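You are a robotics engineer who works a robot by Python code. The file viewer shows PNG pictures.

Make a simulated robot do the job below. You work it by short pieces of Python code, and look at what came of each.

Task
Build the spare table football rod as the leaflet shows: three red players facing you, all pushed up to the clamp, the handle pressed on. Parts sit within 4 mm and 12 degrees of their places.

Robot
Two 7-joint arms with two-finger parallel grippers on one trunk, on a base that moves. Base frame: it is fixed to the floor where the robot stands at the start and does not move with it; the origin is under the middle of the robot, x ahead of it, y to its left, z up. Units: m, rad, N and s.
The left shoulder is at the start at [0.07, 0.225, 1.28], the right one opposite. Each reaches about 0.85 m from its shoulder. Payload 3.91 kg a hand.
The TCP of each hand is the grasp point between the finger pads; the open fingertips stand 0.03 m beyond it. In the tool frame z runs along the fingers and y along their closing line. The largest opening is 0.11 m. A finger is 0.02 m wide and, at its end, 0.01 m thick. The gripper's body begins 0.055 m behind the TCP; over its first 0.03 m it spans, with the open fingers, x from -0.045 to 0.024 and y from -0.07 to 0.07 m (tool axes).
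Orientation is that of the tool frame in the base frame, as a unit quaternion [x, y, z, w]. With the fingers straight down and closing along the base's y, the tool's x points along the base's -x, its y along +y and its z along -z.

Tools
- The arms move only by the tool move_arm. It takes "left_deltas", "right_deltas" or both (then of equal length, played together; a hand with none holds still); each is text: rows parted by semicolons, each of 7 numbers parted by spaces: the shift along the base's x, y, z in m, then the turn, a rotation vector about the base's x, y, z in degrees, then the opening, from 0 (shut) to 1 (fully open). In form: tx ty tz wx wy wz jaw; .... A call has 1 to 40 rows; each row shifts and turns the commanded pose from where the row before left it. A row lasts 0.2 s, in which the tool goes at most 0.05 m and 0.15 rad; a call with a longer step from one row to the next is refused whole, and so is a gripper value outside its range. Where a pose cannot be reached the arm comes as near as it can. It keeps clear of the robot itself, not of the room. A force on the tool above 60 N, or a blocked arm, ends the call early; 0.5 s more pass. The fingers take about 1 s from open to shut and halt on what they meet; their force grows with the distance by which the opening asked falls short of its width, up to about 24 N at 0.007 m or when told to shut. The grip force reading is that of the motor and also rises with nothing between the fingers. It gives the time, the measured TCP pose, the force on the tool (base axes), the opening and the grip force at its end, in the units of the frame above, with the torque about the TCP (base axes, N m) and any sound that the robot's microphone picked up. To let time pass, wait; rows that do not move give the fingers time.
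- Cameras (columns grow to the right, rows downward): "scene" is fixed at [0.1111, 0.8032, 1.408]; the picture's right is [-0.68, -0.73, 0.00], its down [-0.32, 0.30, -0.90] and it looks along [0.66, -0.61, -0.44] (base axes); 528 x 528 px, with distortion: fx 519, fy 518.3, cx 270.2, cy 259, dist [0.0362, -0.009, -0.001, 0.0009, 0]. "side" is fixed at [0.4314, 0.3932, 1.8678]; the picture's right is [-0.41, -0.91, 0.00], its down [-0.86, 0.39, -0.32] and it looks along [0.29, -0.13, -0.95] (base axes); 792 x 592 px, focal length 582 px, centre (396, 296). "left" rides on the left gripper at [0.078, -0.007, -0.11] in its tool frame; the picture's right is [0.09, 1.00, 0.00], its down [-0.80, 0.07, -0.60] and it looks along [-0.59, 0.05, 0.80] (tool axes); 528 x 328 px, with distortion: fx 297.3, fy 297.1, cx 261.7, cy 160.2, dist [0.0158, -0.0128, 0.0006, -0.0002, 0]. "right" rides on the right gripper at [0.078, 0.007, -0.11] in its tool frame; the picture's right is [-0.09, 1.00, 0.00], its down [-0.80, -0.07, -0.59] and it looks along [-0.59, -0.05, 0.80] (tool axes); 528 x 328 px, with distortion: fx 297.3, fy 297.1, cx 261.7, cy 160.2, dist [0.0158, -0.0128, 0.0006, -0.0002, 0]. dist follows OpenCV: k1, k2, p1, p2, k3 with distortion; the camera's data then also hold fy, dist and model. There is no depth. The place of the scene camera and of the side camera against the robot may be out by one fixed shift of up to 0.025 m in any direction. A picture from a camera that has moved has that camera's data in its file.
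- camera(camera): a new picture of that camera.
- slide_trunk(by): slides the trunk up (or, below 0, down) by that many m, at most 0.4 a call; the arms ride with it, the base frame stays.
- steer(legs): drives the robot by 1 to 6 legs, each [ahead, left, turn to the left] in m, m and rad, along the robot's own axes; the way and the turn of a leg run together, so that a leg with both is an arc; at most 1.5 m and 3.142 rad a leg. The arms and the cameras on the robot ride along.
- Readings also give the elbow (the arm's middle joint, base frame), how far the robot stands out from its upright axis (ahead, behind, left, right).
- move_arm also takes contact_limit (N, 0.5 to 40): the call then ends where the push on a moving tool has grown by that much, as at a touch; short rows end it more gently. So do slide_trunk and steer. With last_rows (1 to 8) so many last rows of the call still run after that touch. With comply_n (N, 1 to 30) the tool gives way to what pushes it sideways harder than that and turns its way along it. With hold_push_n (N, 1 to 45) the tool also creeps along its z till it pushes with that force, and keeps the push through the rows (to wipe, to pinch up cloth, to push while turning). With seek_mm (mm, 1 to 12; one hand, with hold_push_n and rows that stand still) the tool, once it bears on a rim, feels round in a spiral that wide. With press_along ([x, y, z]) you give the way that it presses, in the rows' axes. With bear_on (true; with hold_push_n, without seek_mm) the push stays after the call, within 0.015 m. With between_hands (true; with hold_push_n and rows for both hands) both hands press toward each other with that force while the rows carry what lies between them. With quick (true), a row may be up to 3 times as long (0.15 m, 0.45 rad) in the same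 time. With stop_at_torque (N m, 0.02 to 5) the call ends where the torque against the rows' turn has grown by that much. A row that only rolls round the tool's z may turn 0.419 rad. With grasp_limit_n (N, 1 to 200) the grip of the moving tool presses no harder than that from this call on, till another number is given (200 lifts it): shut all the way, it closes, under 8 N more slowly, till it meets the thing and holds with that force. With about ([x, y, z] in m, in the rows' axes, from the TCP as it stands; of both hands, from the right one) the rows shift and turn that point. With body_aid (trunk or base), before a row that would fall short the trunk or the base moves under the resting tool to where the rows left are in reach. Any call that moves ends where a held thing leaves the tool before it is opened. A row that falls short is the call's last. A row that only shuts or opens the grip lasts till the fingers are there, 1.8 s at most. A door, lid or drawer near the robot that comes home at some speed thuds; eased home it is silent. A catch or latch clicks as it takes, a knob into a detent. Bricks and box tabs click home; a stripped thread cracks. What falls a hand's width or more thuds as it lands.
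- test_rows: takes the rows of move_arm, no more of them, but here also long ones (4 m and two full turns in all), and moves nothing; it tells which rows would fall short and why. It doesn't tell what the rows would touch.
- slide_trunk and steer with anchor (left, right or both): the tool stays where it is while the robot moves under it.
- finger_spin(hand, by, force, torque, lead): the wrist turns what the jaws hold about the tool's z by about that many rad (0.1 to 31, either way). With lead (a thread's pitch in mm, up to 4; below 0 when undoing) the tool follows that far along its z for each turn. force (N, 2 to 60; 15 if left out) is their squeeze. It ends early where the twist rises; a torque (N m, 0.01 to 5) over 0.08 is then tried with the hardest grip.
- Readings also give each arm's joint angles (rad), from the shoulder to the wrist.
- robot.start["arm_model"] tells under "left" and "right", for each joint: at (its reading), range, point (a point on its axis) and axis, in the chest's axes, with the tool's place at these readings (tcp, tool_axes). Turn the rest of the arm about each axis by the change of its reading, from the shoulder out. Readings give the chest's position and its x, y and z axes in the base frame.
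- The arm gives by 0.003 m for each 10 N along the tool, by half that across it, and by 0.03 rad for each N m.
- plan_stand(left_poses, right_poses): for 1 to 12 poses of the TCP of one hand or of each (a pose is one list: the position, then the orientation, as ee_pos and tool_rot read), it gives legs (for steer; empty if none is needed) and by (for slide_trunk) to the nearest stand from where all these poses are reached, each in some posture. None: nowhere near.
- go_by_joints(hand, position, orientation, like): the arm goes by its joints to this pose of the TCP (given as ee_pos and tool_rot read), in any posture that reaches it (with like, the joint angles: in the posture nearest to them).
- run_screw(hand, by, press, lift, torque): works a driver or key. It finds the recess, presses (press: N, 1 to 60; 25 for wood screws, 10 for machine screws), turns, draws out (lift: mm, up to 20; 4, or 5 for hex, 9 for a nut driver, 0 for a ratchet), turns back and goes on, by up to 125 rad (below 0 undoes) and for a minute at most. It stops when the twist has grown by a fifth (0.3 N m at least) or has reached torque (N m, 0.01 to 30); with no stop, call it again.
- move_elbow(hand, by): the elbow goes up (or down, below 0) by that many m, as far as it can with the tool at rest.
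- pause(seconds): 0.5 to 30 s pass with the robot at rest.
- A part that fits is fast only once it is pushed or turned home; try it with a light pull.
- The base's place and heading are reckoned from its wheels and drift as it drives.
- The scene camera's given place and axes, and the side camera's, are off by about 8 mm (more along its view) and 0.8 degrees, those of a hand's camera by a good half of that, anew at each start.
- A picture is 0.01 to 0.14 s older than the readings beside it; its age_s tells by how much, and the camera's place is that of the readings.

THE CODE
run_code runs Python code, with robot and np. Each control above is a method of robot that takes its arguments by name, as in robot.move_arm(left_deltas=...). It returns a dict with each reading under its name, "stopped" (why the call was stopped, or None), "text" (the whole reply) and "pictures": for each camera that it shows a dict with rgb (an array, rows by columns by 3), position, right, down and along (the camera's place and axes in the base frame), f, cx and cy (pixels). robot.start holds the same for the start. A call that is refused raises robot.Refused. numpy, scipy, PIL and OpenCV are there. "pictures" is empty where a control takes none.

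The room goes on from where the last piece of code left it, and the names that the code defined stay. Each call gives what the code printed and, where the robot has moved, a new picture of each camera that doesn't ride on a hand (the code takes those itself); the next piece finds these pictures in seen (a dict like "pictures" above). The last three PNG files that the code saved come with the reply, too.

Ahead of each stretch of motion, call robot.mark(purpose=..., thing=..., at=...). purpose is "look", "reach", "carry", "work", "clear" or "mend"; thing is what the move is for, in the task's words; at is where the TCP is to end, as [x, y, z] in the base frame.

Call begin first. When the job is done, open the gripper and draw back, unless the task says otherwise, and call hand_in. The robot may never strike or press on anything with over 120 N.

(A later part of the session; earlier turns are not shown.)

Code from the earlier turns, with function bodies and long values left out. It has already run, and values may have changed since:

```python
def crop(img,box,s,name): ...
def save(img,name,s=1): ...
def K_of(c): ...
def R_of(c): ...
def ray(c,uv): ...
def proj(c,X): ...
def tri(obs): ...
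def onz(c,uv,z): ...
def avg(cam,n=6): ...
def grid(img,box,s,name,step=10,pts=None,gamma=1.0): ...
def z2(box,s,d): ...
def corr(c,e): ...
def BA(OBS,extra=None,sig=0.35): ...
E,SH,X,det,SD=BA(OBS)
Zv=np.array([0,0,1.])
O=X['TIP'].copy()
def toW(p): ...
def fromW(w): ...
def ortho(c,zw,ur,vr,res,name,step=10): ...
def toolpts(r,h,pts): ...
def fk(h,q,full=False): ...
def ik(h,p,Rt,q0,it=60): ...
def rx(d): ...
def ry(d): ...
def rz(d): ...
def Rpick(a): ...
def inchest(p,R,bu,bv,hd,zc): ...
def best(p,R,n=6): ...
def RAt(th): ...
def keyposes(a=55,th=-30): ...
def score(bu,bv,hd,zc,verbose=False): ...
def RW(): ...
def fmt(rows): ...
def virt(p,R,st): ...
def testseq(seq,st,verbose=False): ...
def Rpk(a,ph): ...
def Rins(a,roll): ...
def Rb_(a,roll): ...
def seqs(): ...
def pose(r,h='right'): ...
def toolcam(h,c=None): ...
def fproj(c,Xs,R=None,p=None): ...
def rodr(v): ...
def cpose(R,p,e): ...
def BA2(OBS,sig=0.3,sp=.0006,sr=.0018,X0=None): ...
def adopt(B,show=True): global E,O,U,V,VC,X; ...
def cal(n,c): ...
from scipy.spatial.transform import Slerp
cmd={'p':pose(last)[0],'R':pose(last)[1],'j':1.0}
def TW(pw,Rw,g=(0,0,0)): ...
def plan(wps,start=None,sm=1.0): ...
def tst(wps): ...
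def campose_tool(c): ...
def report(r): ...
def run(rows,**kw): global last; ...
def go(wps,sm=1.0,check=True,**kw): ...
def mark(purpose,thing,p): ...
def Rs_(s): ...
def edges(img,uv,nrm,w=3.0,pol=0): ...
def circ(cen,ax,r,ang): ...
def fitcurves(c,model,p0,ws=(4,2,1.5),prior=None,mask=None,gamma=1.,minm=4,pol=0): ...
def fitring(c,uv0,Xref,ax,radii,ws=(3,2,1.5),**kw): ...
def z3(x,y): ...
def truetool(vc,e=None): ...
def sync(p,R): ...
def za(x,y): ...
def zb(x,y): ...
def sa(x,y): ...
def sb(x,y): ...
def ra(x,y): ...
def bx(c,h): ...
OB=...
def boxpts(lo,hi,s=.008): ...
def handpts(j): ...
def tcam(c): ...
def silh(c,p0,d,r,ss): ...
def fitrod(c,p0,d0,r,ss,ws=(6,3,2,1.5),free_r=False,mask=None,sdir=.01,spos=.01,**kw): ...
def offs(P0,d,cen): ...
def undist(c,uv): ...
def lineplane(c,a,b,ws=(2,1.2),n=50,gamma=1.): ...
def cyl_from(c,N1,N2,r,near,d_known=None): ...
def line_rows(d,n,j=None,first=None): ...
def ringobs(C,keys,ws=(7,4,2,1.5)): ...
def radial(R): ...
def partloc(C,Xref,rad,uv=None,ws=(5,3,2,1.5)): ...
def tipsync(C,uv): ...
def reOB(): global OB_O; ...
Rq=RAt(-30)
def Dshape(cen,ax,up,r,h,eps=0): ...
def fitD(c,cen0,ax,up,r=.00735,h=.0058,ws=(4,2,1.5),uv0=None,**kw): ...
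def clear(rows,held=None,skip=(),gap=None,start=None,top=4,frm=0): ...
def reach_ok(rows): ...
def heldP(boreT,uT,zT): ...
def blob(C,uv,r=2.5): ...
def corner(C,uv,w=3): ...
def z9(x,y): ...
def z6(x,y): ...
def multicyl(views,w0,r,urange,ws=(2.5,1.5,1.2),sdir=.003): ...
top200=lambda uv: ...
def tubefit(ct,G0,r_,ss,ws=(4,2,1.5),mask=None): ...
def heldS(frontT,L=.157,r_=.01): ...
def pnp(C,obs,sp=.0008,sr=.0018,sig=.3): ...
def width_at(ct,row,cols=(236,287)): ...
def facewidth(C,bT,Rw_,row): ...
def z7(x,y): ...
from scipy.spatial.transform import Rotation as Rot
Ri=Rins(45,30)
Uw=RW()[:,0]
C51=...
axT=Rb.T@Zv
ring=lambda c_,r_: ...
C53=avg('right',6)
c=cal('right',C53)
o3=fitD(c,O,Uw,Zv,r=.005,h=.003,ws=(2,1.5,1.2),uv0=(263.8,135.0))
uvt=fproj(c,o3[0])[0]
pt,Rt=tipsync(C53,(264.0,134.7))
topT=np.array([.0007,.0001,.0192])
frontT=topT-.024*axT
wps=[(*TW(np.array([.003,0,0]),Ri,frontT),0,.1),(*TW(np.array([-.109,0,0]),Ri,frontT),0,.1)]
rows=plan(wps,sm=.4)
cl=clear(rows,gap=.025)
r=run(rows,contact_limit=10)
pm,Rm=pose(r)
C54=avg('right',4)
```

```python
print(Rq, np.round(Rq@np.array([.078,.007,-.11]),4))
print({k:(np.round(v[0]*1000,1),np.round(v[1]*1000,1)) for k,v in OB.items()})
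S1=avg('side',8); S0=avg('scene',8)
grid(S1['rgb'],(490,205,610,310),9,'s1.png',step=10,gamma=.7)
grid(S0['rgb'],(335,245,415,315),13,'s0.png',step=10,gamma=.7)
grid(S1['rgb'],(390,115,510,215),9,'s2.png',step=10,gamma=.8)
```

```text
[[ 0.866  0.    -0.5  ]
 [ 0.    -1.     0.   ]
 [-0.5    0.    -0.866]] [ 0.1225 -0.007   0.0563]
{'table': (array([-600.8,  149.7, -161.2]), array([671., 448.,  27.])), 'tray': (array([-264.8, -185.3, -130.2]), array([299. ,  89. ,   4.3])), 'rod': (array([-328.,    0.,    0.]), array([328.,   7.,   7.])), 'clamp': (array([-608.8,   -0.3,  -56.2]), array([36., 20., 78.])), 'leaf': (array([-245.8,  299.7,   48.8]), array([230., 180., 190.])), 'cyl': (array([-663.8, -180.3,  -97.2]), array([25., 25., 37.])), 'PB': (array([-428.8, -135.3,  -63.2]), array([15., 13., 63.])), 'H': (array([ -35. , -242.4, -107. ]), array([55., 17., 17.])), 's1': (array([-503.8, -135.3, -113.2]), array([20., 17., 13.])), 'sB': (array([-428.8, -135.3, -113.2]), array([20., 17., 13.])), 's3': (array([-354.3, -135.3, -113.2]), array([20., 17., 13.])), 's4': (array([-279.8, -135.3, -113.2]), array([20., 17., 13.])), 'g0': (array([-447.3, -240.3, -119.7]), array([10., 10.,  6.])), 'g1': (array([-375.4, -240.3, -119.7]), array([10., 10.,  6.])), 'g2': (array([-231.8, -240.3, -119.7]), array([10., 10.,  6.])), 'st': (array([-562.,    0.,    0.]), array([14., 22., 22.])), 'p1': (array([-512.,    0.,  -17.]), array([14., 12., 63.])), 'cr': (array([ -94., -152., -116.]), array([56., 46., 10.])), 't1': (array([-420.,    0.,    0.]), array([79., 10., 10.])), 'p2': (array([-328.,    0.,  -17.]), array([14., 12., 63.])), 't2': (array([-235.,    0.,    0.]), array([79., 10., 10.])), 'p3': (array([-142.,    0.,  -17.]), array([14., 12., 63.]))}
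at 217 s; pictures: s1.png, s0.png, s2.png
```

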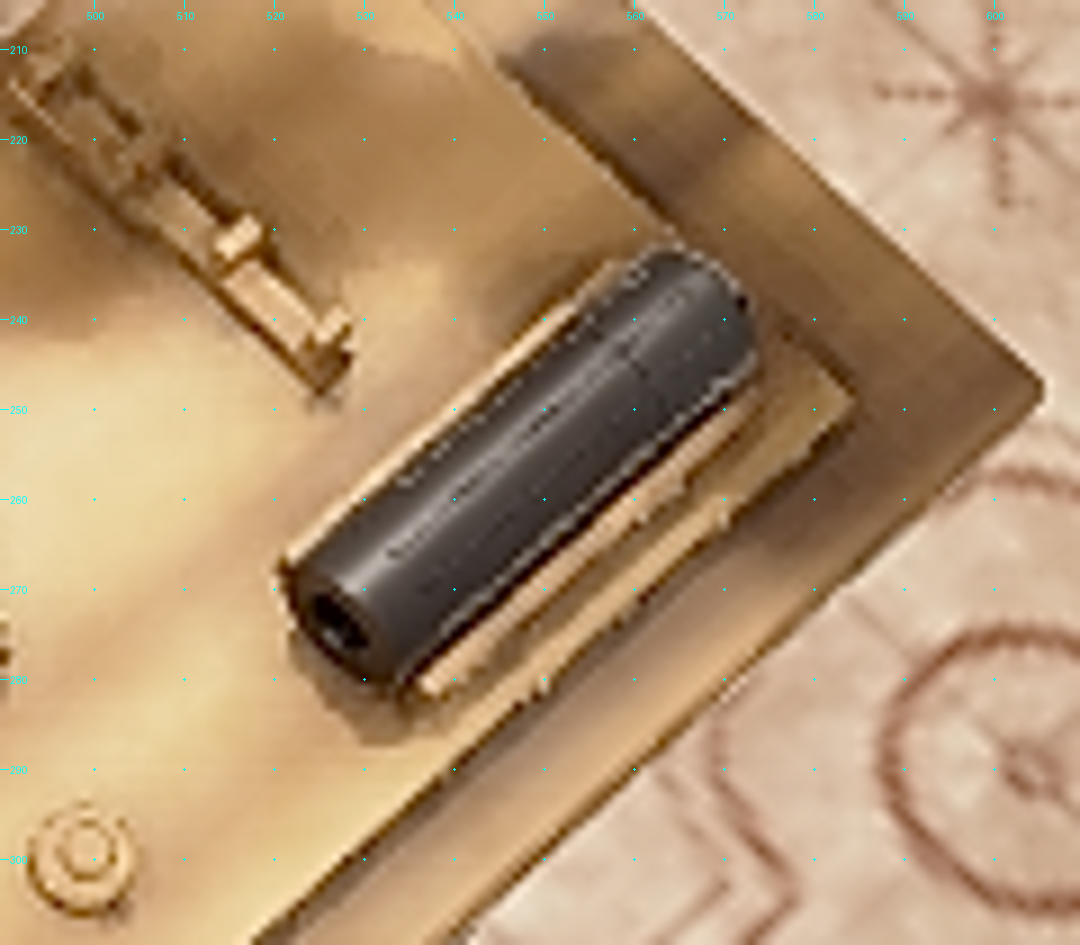

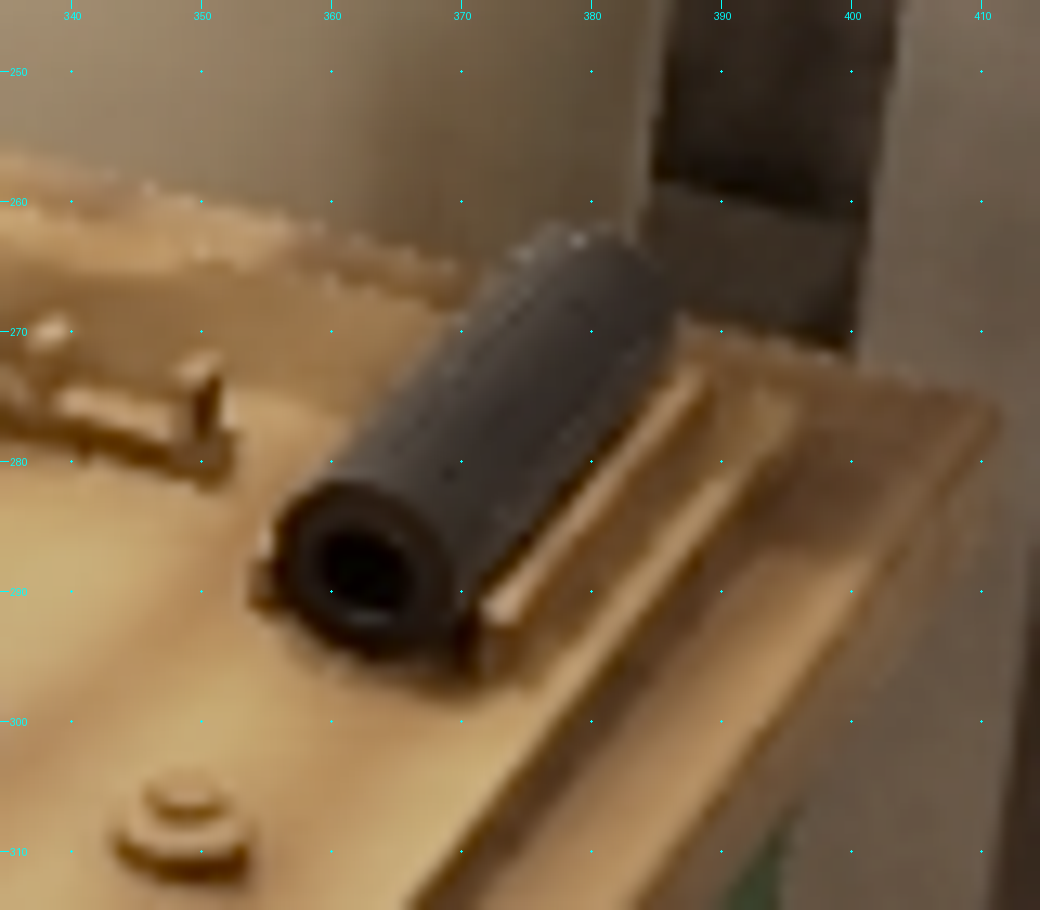

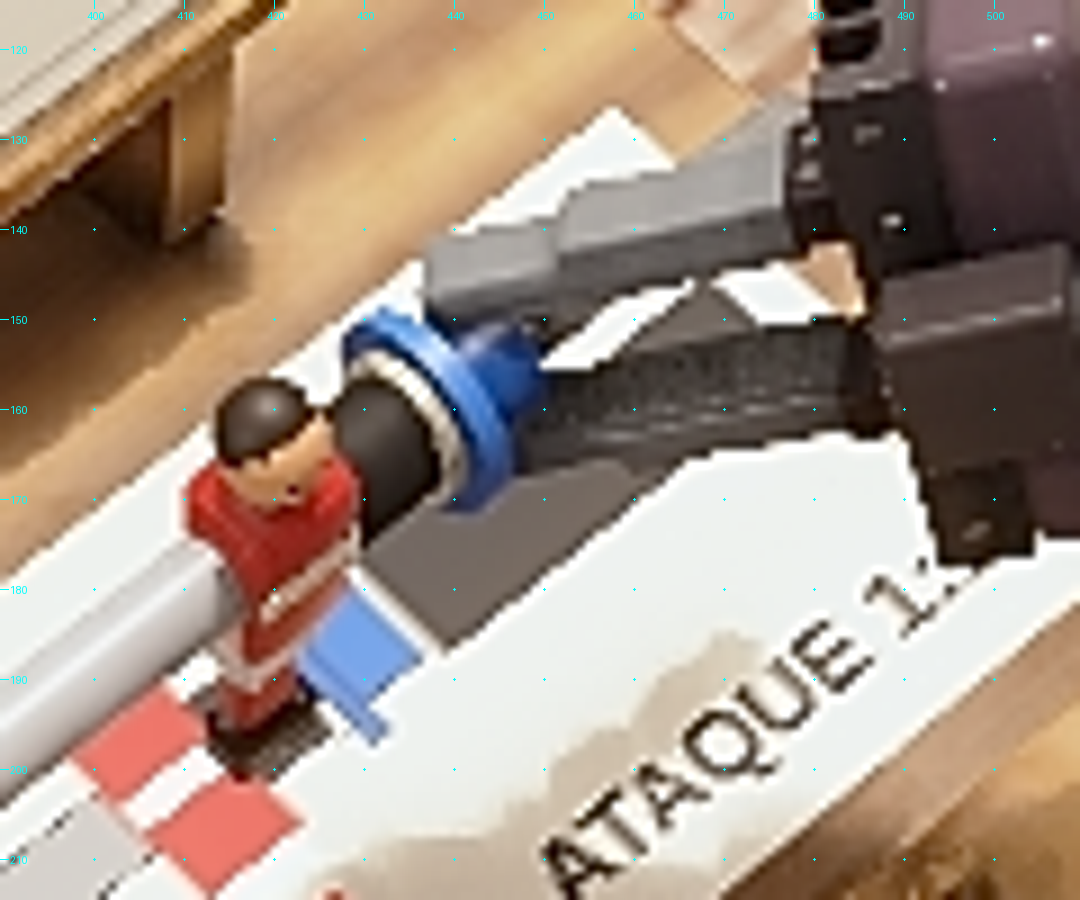

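```python
def tri(obs):
    A=np.zeros((3,3)); b=np.zeros(3); rs=[]
    for c_,uv in obs:
        o_,v=ray(c_,uv); v=v/np.linalg.norm(v); M=np.eye(3)-np.outer(v,v); A+=M; b+=M@o_; rs.append((o_,M))
    x=np.linalg.solve(A,b)
    return toW(x)*1000,[round(float(np.linalg.norm(M@(x-o_)))*1000,1) for o_,M in rs]
print('near rail front top',tri([(VC[0],(373.0,291.3)),(VC[1],(537.6,280.6))]))
print('near rail back top',tri([(VC[0],(387.8,273.3)),(VC[1],(572.5,249.5))]))
print('far rail front top',tri([(VC[0],(354.8,286.5)),(VC[1],(521.8,266.0))]))
print('bore',tri([(VC[0],(362.6,288.0)),(VC[1],(527.2,273.4))]))
print('tray corner',tri([(VC[0],(396.5,275.6)),(VC[1],(584.3,249.3))]))
st=dict(cmd); st['j']=.38
p0=toW(cmd['p'])
for t in (0,-10,-15,-20):
    Rh=RAt(t); Gh=np.array([0,0,.027])
    qs=Slerp([0,1],Rot.from_matrix([Ri,Rh]))
    wps=[(*TW(p0-Ri[:,2]*.05,Ri),.38,.5),(*TW(np.array([-.02,-.13,.02]),qs(.5).as_matrix()),.45,1),(*TW(np.array([-.036,-.2424,-.108]),Rh,Gh),.45,1)]
    rows=plan(wps,start=st)
    st2={'p':wps[-1][0],'R':wps[-1][1],'j':0}
    rows2=plan([(*TW(np.array([-.036,-.2424,-.07]),Rh,Gh),0,1),(*TW(np.array([.07,0,-.005]),Rh,Gh),0,1),(*TW(np.array([-.022,0,0]),Rh,Gh),0,1)],start=st2)
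    allr=list(rows)+list(rows2)
    print(t,len(rows),len(rows2))
    tt=robot.test_rows(right_deltas=';'.join(' '.join(f'{x:.5f}' for x in r_) for r_ in allr[:40]))
    print(tt['text'][:500])
```

```text
near rail front top (array([ -83.4077, -261.9076, -111.1011]), [0.1, 0.1])
near rail back top (array([   9.1022, -261.7565, -110.5479]), [0.4, 0.4])
far rail front top (array([ -84.7761, -222.454 , -110.652 ]), [0.4, 0.4])
bore (array([ -89.2213, -240.4634, -106.7459]), [0.3, 0.3])
tray corner (array([  32.7702, -274.9755, -123.3563]), [0.2, 0.2])
0 14 11
every row is in reach
-10 13 11
every row is in reach
-15 13 11
every row is in reach
-20 13 11
every row is in reach
at 217 s; pictures: scene, side
```

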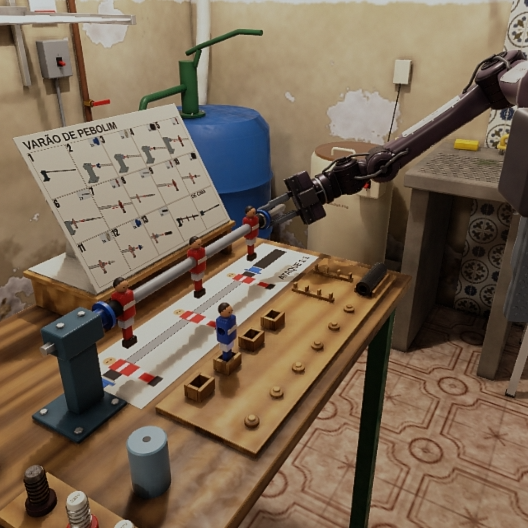

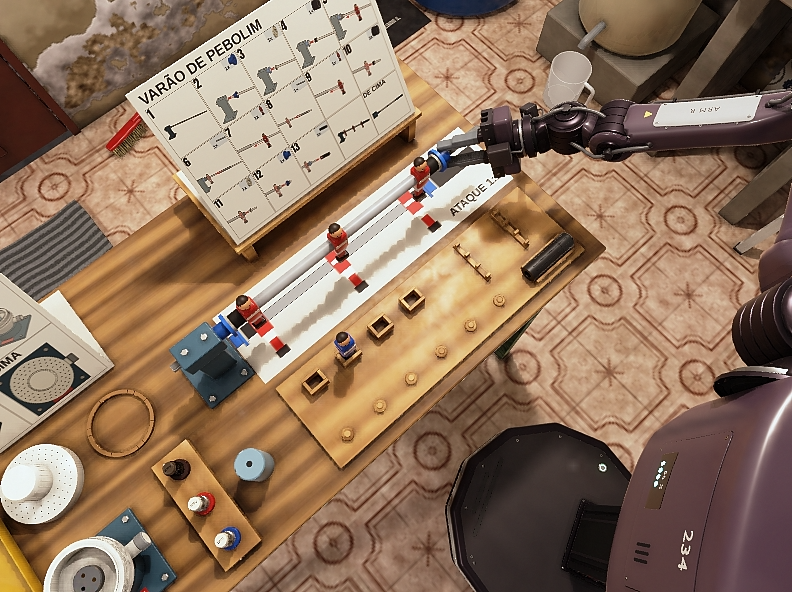

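```python
OB['st2']=bx((-105,0,0),(23,22,22))
Rh=RAt(-10)
# grasp point in the tool frame: lowest finger corner 3.2 mm under the handle's axis
gz=.030-(.0032-.010*np.sin(np.radians(10)))/np.cos(np.radians(10)); Gh=np.array([0,0,gz]); print(Gh)
hg=np.array([-.042,-.2415,-.1088])
qs=Slerp([0,1],Rot.from_matrix([Ri,Rh]))
st=dict(cmd); st['j']=.38
wps=[(*TW(p0-Ri[:,2]*.05+[.003,0,0],Ri),.38,.5),(*TW(np.array([-.025,-.13,.025]),qs(.5).as_matrix()),.44,1),(*TW(hg+[.004,0,.034],Rh,Gh),.44,.8)]
rows=plan(wps,start=st)
cl=clear(rows,gap=.042,frm=3,start=st); ok=reach_ok(rows); print(cl,ok)
clear(rows[:3],gap=.042,start=st,skip=('st2',))
if cl>.006 and ok:
    mark('clear','second bearing',wps[0][0])
    r=run([np.r_[RW()@np.array([.003,0,0]),0,0,0,.38]])
    mark('reach','handle',TW(hg,Rh,Gh)[0])
    r=go(wps)
    C55=avg('right',6)
    grid(C55['rgb'],(0,0,528,328),2,'h.png',step=40,gamma=.8)
```

```text
[0.     0.     0.0285]
clear: [(('H', 'fing'), 12.4, 14), (('rod', 'fing'), 18.6, 3), (('st2', 'fing'), 19.4, 3), (('cr', 'fing'), 31.8, 14)] rows 15
0.012393950137062678 True
clear: [(('rod', 'fing'), 11.3, 0), (('rod', 'body'), 27.0, 0), (('p3', 'fing'), 29.1, 0), (('t2', 'fing'), 57.6, 0)] rows 3
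t 217.7 stop None err [-2.9  1.2  0.8] [-0.14 -0.34  0.17] W [-71.8 -10.9   8. ] F [ 1.8 -0.2 -0.1] T [ 0.01 -0.02 -0.03] gap 0.0416 0.0 q [ 1.56  1.63 -2.23  1.63  0.26  0.38  0.18]
    ["right joints allow a turn about the tool's z of: [2.793, -3.142]"]
t 221.3 stop None err [-2.2  0.4  1.2] [ 0.18 -0.02  0.09] W [ -35.2 -241.1  -45.5] F [-0.3 -0.5 -0.1] T [-0.02  0.02  0.  ] gap 0.0477 0.1 q [ 1.3   1.8  -1.66  2.14 -1.12 -0.01  0.75]
    ["right joints allow a turn about the tool's z of: [2.269, -3.665]"]
at 221 s; pictures: scene, side, h.png
```

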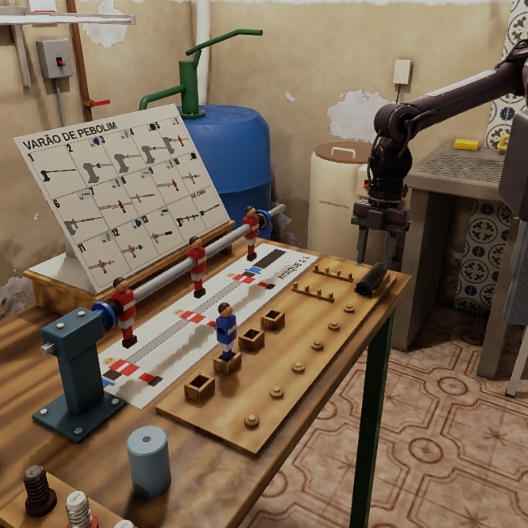

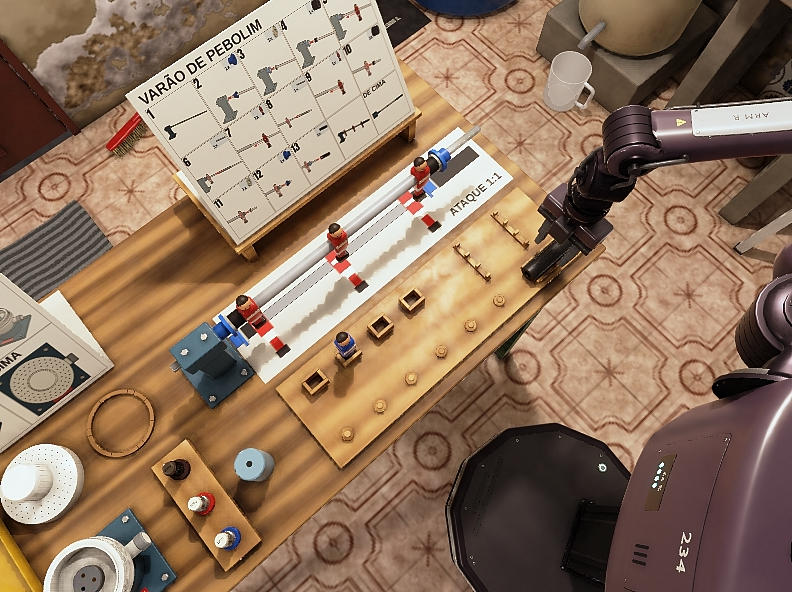

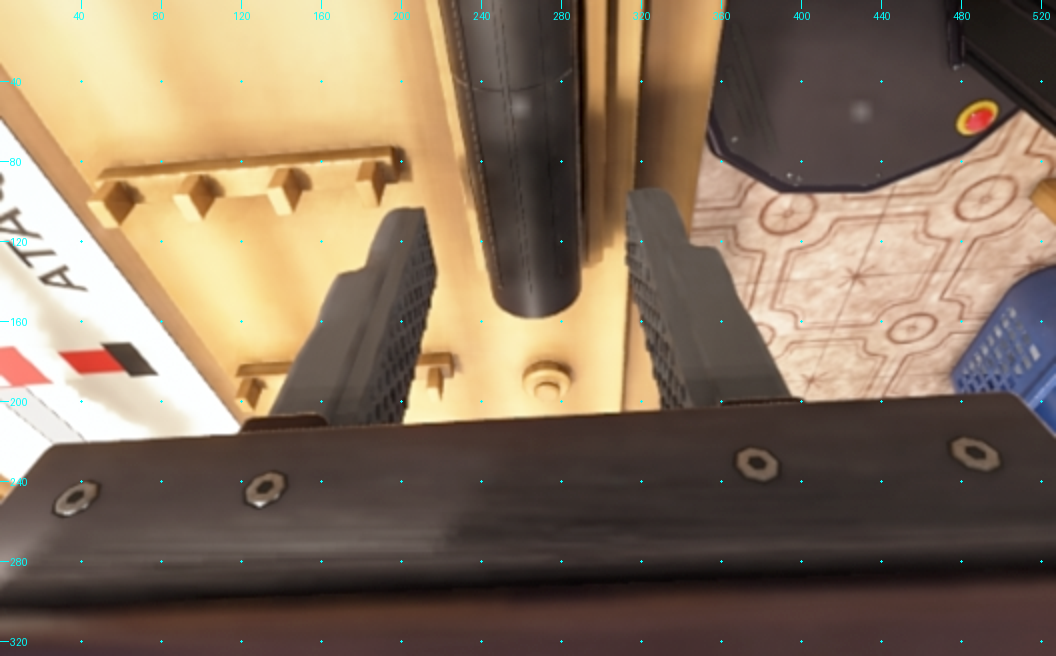

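```python
c=cal('right',C55)
ss=np.linspace(0,.105,22)
sl=silh(c,fromW(np.array([-.0895,-.2415,-.1088])),Uw,.0165,ss)
print(type(sl), np.shape(sl))
sl=np.vstack(sl) if not isinstance(sl,np.ndarray) else sl.reshape(-1,2)
fr=fproj(c,np.array([fromW(np.array([-.0895,-.2415+.0165*np.cos(a),-.1088+.0165*np.sin(a)])) for a in np.linspace(-.6,np.pi+.6,25)]))
rl=fproj(c,np.array([fromW(np.array([u_,v_,-.113])) for u_ in np.linspace(-.085,.01,8) for v_ in (-.2642,-.2592,-.2238,-.2188)]))
te=fproj(c,np.array([fromW(np.array([u_,-.2742,-.1253])) for u_ in np.linspace(-.16,.01,12)]+[fromW(np.array([-.1599,-.2401,z_])) for z_ in (-.112,-.116,-.1253)]))
grid(C55['rgb'],(200,0,340,110),7,'h1.png',step=10,pts=np.vstack([sl,fr,rl,te]),gamma=.8)
grid(C55['rgb'],(215,100,335,210),8,'h2.png',step=10,pts=np.vstack([sl,fr,rl,te]),gamma=.8)
```

```text
<class 'numpy.ndarray'> (44, 3)
at 221 s; pictures: h1.png, h2.png
```

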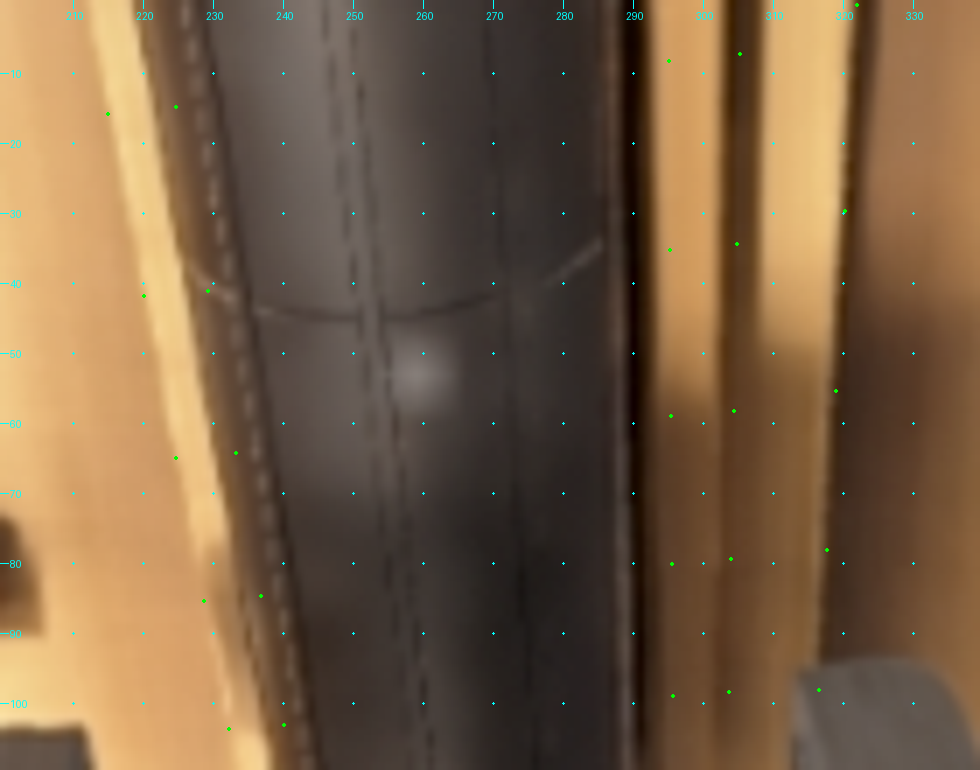

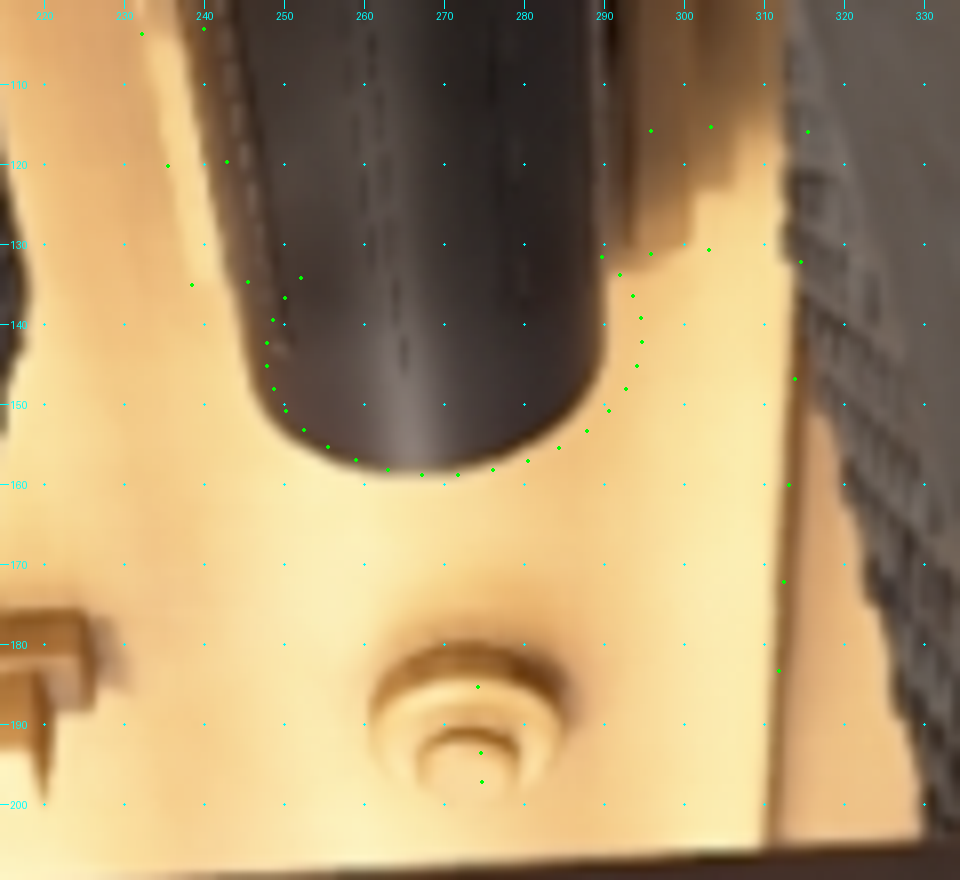

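```python
from scipy.optimize import least_squares
from scipy.ndimage import map_coordinates
def edgefit(img,pts,nrm,w=3):
    g=img.astype(float).mean(2); out=[]
    for p_,n_ in zip(pts,nrm):
        t=np.linspace(-w,w,61); v=map_coordinates(g,[p_[1]-.5*0+t*n_[1],p_[0]+t*n_[0]],order=1)
        dv=np.abs(np.gradient(v)); k=dv.argmax(); m=dv>.5*dv[k]
        out.append(p_+n_*(t[m]*dv[m]).sum()/dv[m].sum())
    return np.array(out)
angs=np.linspace(.15,np.pi-.15,25)
def rim(x,z=-.1093): return fproj(c,np.array([fromW(np.array([x[0],x[1]+x[2]*np.cos(a),z+x[2]*np.sin(a)])) for a in angs]))
x=np.array([-.0895,-.2393,.016])
for it in range(3):
    P=rim(x); T=np.gradient(P,axis=0); N=np.c_[T[:,1],-T[:,0]]; N/=np.linalg.norm(N,axis=1)[:,None]
    E=edgefit(C55['rgb'],P,N,2.5)
    s=least_squares(lambda y:((rim(y)-E)*N).sum(1),x,x_scale=.001); x=s.x
print(x*1000,np.std(s.fun))
pg_=fitring(c,(272.6,191.5),fromW(np.array([-.1599,-.2401,-.116])),Zv,[.0105]); print(pg_[0],pg_[1],toW(pg_[4])*1000)
pt,Rt=truetool(c); print(toW(pt)*1000,toW(cmd['p'])*1000, np.degrees(Rot.from_matrix(Rt@cmd['R'].T).as_rotvec()))
sl=fproj(c,silh(c,fromW(np.array([x[0],x[1],-.1093])),Uw,x[2],ss))
grid(C55['rgb'],(200,0,340,170),5,'h1.png',step=10,pts=np.vstack([sl,rim(x)]),gamma=.6)
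```

```text
[ -90.6726 -238.9881   15.7646] 0.10673468115623568
(np.float64(272.2350841929942), np.float64(191.8401643630993)) [0.0106] [-157.1226 -238.1516 -116.    ]
Traceback (most recent call last):
  File "code109", line 19, in <module>
    pt,Rt=truetool(c); print(toW(pt)*1000,toW(cmd['p'])*1000, np.degrees(Rot.from_matrix(Rt@cmd['R'].T).as_rotvec()))
          ~~~~~~~~^^^
  File "code25", line 8, in truetool
    Rm,tm=cpose(MT['right'][1],MT['right'][0],E['right']);R=R_of(vc).T@Rm;return np.array(vc['position'])-R@tm,R
                                              ~^^^^^^^^^
IndexError: only integers, slices (`:`), ellipsis (`...`), numpy.newaxis (`None`) and integer or boolean arrays are valid indices
at 221 s; pictures: none, as the robot has not moved
```

```python
import dis
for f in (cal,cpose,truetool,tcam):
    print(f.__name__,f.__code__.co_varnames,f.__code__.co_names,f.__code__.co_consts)
dis.dis(cal); dis.dis(cpose)
names=set()
import types
for k,f in list(globals().items()):
    if isinstance(f,types.FunctionType) and f.__code__.co_filename.startswith('code'):
        def allnames(co):
            s_=set(co.co_names)
            for k_ in co.co_consts:
                if isinstance(k_,types.CodeType): s_|=allnames(k_)
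            return s_
        u_=allnames(f.__code__)&{'E','T','N','P','s','x','e1','e2','th','ring','rad','ss','angs','sl','fr','rl','te','o','c','st','t','S0','S1','tri','rim','hg','gz','pre','qs','p0','cl','ok','Rb','Gb','Rh','Gh','Uw','tt','b2'}
        if u_: print(k,u_)
```

```text
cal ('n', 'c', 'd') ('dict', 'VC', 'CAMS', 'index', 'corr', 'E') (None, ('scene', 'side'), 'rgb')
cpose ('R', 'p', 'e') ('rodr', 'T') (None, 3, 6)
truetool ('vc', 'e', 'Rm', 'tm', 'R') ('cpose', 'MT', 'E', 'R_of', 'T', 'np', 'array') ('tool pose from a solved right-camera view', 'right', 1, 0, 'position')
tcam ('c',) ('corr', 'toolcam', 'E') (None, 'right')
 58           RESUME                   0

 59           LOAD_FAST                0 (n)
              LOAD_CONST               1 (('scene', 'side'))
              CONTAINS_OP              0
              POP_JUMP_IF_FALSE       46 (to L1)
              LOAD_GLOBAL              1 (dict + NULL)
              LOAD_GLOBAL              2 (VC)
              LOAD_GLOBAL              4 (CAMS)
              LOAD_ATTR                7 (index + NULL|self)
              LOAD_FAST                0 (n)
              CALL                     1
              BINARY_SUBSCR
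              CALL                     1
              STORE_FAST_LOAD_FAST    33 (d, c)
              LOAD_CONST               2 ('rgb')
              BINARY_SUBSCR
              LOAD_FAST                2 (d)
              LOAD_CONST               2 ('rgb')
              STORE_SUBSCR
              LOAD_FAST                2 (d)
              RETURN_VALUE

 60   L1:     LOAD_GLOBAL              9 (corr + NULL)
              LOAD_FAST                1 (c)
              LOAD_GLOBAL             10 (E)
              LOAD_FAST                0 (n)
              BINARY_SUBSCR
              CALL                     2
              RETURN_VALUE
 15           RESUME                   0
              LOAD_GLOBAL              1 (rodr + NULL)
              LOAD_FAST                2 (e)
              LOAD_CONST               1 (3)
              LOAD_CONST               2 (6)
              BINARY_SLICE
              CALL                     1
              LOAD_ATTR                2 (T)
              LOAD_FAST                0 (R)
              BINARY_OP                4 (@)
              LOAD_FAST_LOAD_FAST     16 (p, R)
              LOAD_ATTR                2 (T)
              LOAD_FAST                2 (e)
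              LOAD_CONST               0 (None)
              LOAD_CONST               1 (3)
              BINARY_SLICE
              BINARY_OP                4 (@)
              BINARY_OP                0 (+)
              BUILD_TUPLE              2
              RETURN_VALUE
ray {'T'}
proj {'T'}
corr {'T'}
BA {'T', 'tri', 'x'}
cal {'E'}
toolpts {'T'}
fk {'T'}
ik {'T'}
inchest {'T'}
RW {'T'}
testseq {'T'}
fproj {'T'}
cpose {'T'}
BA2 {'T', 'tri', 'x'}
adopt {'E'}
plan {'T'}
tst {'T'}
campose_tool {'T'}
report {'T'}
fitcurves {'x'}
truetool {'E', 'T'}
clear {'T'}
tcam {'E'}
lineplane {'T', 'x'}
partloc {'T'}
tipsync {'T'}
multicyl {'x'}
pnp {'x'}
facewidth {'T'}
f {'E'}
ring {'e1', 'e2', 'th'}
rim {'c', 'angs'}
at 221 s; pictures: none, as the robot has not moved
```

```python
print([k for k in c.keys()])
def _res(e_):
    d_=corr(C55,e_)
    return np.r_[np.array(d_['position'])-c['position'],np.array(d_['right'])-c['right'],np.array(d_['down'])-c['down'],np.array(d_['along'])-c['along']]
s_=least_squares(_res,np.zeros(6),xtol=1e-14,ftol=1e-14,gtol=1e-14); print(s_.x,np.abs(s_.fun).max())
E={'right':s_.x}
c2=cal('right',C55); print({k:(c2[k],c[k]) for k in c if k in('f','fy','cx','cy')})
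o=partloc(C51,X['B2'],[.0078,.013])   # should repeat the earlier pred [265.2 114.9]
pt,Rt=truetool(c); print(toW(pt)*1000,toW(cmd['p'])*1000, np.degrees(Rot.from_matrix(Rt@cmd['R'].T).as_rotvec()))
sl=fproj(c,silh(c,fromW(np.array([x[0],x[1],-.1093])),Uw,x[2],ss))
grid(C55['rgb'],(200,0,340,170),5,'h1.png',step=10,pts=np.vstack([sl,rim(x)]),gamma=.6)
```

```text
['position', 'right', 'down', 'along', 'f', 'cx', 'cy', 'fy', 'dist', 'model', 'age_s', 'rgb']
[ 0.0003  0.001   0.0078 -0.0093 -0.008  -0.0046] 1.4432899320127035e-15
{'f': (297.3, 297.3), 'cx': (261.7, 261.7), 'cy': (160.2, 160.2), 'fy': (297.1, 297.1)}
ring [265.3 115.2] pred [265.2 114.9] [0.0075 0.0131] 0.22 true-cmd [-107.5  -20.1    1. ]
[ -35.49   -240.2275  -46.6578] [ -33.0486 -241.5     -46.7193] [ 0.1123 -0.2991  0.0584]
at 221 s; pictures: h1.png
```

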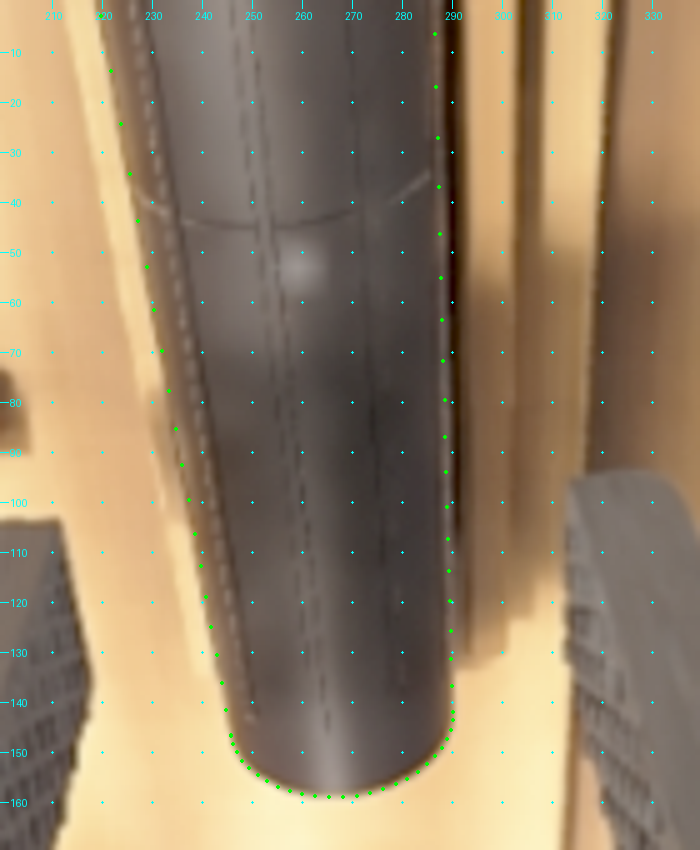

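```python
sync(pt,Rt)
hg=np.array([-.0420,-.2390,-.1093-.0008])
pg,Rg=TW(hg,Rh,Gh)
rows=list(plan([(*TW(hg+[0,0,.012],Rh,Gh),.385,.2),(*TW(hg+[0,0,.003],Rh,Gh),.38,.1)],sm=.5))
rows+= [np.r_[0,0,-.001,0,0,0,.38]]*3
print(np.round(np.array(rows)[:,:3]@RW()*1000,1))
r=run(rows,contact_limit=4)
C56=avg('right',6)
grid(C56['rgb'],(190,40,350,210),6,'h1.png',step=10,gamma=.6)
S0=avg('scene',8); grid(S0['rgb'],(345,250,405,305),16,'s0.png',step=5,gamma=.6)
```

```text
[[-0.3  0.2 -3.8]
 [-0.6  0.4 -8.4]
 [-0.6  0.4 -8.4]
 [-0.2  0.1 -5.6]
 [ 0.   0.  -4.2]
 [ 0.   0.  -1.9]
 [ 0.   0.  -1. ]
 [ 0.   0.  -1. ]
 [ 0.   0.  -1. ]]
t 224.3 stop stopped in row 9 (right hand): the force on the tool changed by as much as was asked; the commanded pose now lies on the row's line, as far along as the tool got err [-1.3  2.1  1.7] [-0.33 -0.11  0.14] W [ -38.4 -236.9  -80.3] F [0.2 0.8 1.2] T [ 0.   -0.02 -0.01] gap 0.0428 0.1 q [ 1.24  1.74 -1.72  2.08 -1.01 -0.04  0.73]
    ["right joints allow a turn about the tool's z of: [2.269, -3.665]", "stopped in row 9 (right hand): the force on the tool changed by as much as was asked; the commanded pose now lies on the row's line, as far along as the tool got"]
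at 224 s; pictures: scene, side, h1.png, s0.png
```

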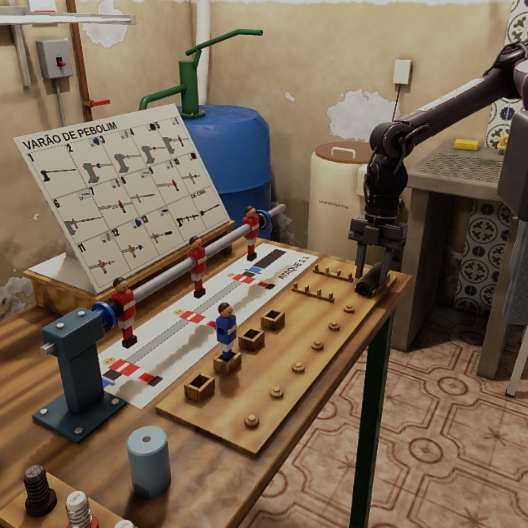

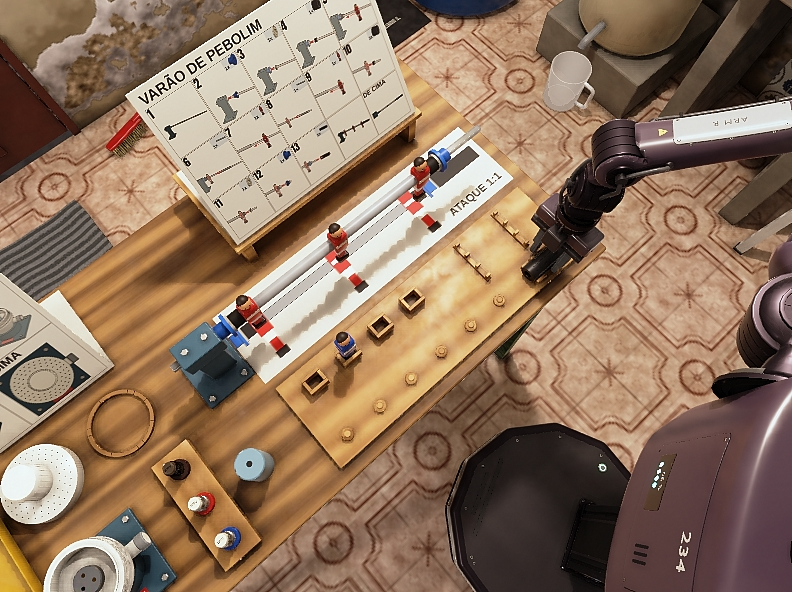

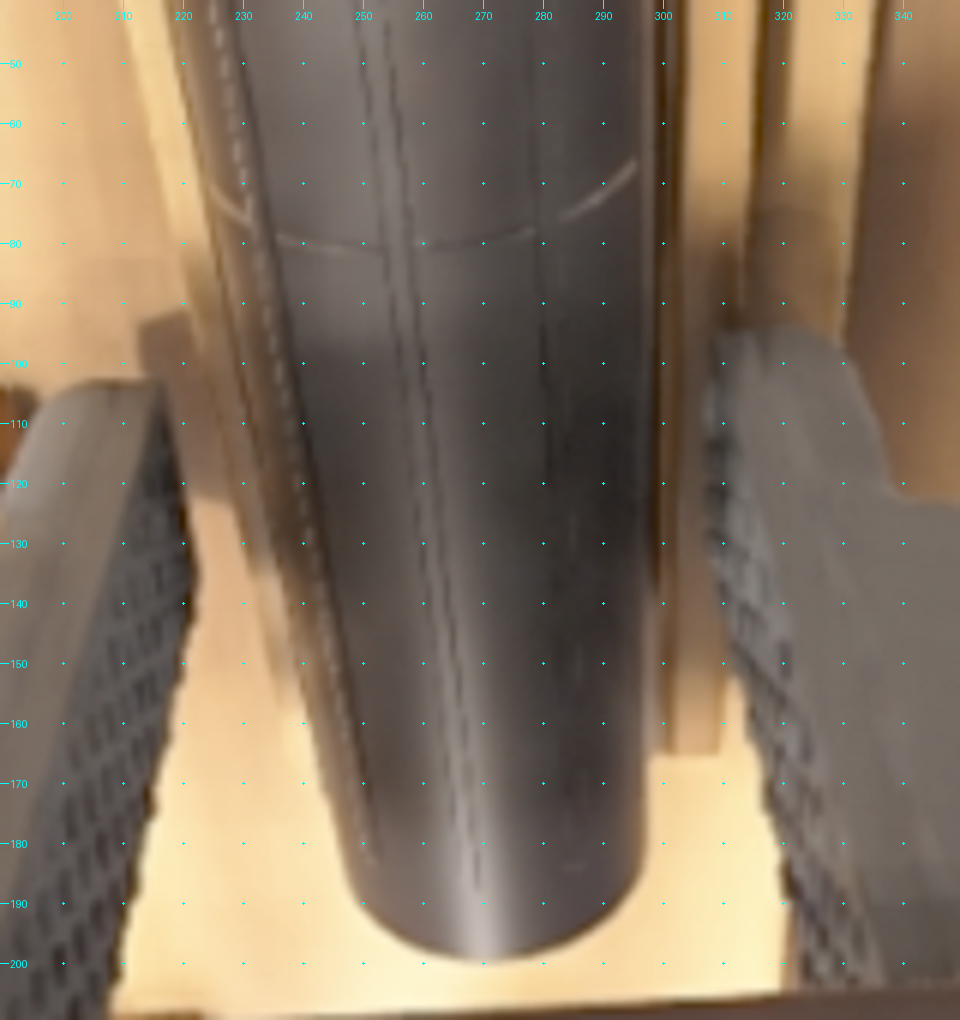

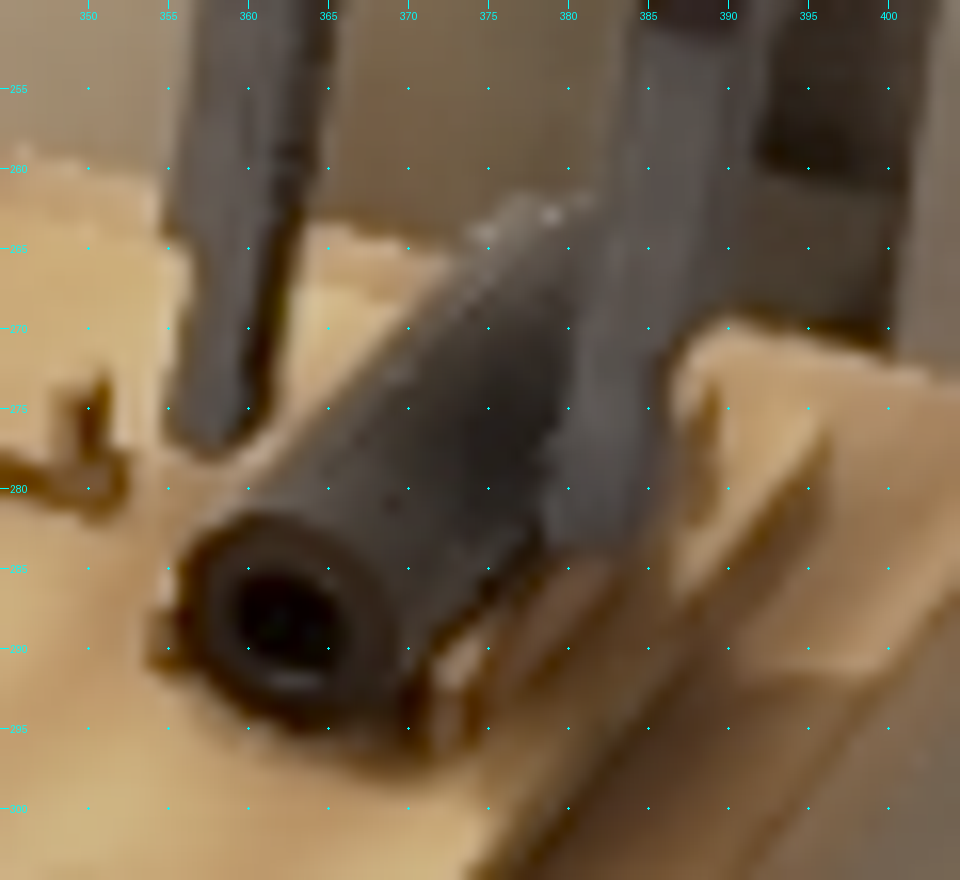

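```python
cA=cal('right',C55); cB=cal('right',C56)
def rimc(c_,y): return fproj(c_,np.array([fromW(np.array([y[0],y[1]+y[3]*np.cos(a),y[2]+y[3]*np.sin(a)])) for a in angs]))
res=[]
for c_,C_ in ((cA,C55),(cB,C56)):
    for zfix in (-.1093,):
        y=np.array([-.0905,-.239,.0158])
        for it in range(4):
            P_=rimc(c_,[y[0],y[1],zfix,y[2]]); T_=np.gradient(P_,axis=0); N_=np.c_[T_[:,1],-T_[:,0]]; N_/=np.linalg.norm(N_,axis=1)[:,None]
            E_=edgefit(C_['rgb'],P_,N_,3)
            s_=least_squares(lambda q:((rimc(c_,[q[0],q[1],zfix,q[2]])-E_)*N_).sum(1),y,x_scale=.001); y=s_.x
        pt,Rt=truetool(c_)
        print(np.round(y*1000,2),round(np.std(s_.fun),2),'tool',np.round(toW(pt)*1000,1))
        res.append((c_,E_,N_))
s_=least_squares(lambda q:np.concatenate([((rimc(c_,q)-E_)*N_).sum(1) for c_,E_,N_ in res]),[-.0905,-.239,-.1093,.016],x_scale=.001); print(s_.x*1000,np.std(s_.fun))
# handle in the tool frame for r=16
ctB=tcam(C56)
uT=Rh.T@np.array([1.,0,0]); zT=Rh.T@Zv; vT=Rh.T@np.array([0,1.,0])
def rimT(q,r_): return fproj(ctB,np.array([Gh+q[0]*uT+(q[1]+r_*np.cos(a))*vT+(q[2]+r_*np.sin(a))*zT for a in angs]))
for r_ in (.0158,.016):
    s_=least_squares(lambda q:((rimT(q,r_)-res[1][1])*res[1][2]).sum(1),[-.048,0,0],x_scale=.001); print(r_,s_.x*1000,np.std(s_.fun))
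print(toW(cmd['p'])*1000, toW(pg)*1000)
```

```text
[ -90.68 -238.99   15.76] 0.1 tool [ -35.5 -240.2  -46.7]
[ -90.89 -240.41   15.86] 0.11 tool [ -37.5 -239.3  -81.5]
[ -89.2265 -239.8901 -107.8812   15.6566] 0.7027358139233734
0.0158 [-47.9284  -1.0199   0.6526] 0.1118875045840589
0.016 [-49.7319  -0.9468  -0.8349] 0.11188750458433445
[ -38.3681 -236.9197  -80.3484] [ -37.0486 -239.      -82.0193]
at 224 s; pictures: none, as the robot has not moved
```

```python
r=run([np.r_[RW()@np.array([0,-.001,.0003]),0,0,0,0]])
r2=None
if 'right_gripper_gap' in r: print(r['right_gripper_gap'])
C57=avg('right',6)
ctB=tcam(C57)
def fitH(C_,q0=(-.048,0,.0006),r_=.0158):
    global ctB
    ctB=tcam(C_); q=np.array(q0,float)
    for it in range(4):
        P_=rimT(q,r_); T_=np.gradient(P_,axis=0); N_=np.c_[T_[:,1],-T_[:,0]]; N_/=np.linalg.norm(N_,axis=1)[:,None]
        E_=edgefit(C_['rgb'],P_,N_,2.5)
        s_=least_squares(lambda q:((rimT(q,r_)-E_)*N_).sum(1),q,x_scale=.001); q=s_.x
    return q,np.std(s_.fun)
q,e_=fitH(C57); print(q*1000,e_)
sl=fproj(ctB,silh(ctB,Gh+q[0]*uT+q[1]*vT+q[2]*zT,uT,.0158,ss))
grid(C57['rgb'],(190,20,350,210),5,'h1.png',step=10,gamma=.6,pts=np.vstack([sl,rimT(q,.0158)]))
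```

```text
t 225.4 stop None err [ 0.  -2.8 -0.9] [-0.09 -0.07  0.01] W [ -38.4 -240.7  -80.9] F [0.4 0.1 2.2] T [-0.02 -0.02 -0.01] gap 0.03 24.2 q [ 1.24  1.74 -1.72  2.09 -1.01 -0.04  0.73]
    ["right joints allow a turn about the tool's z of: [2.269, -3.665]"]
[-46.8405  -0.09     0.1798] 0.0997593935243445
at 225 s; pictures: scene, side, h1.png
```

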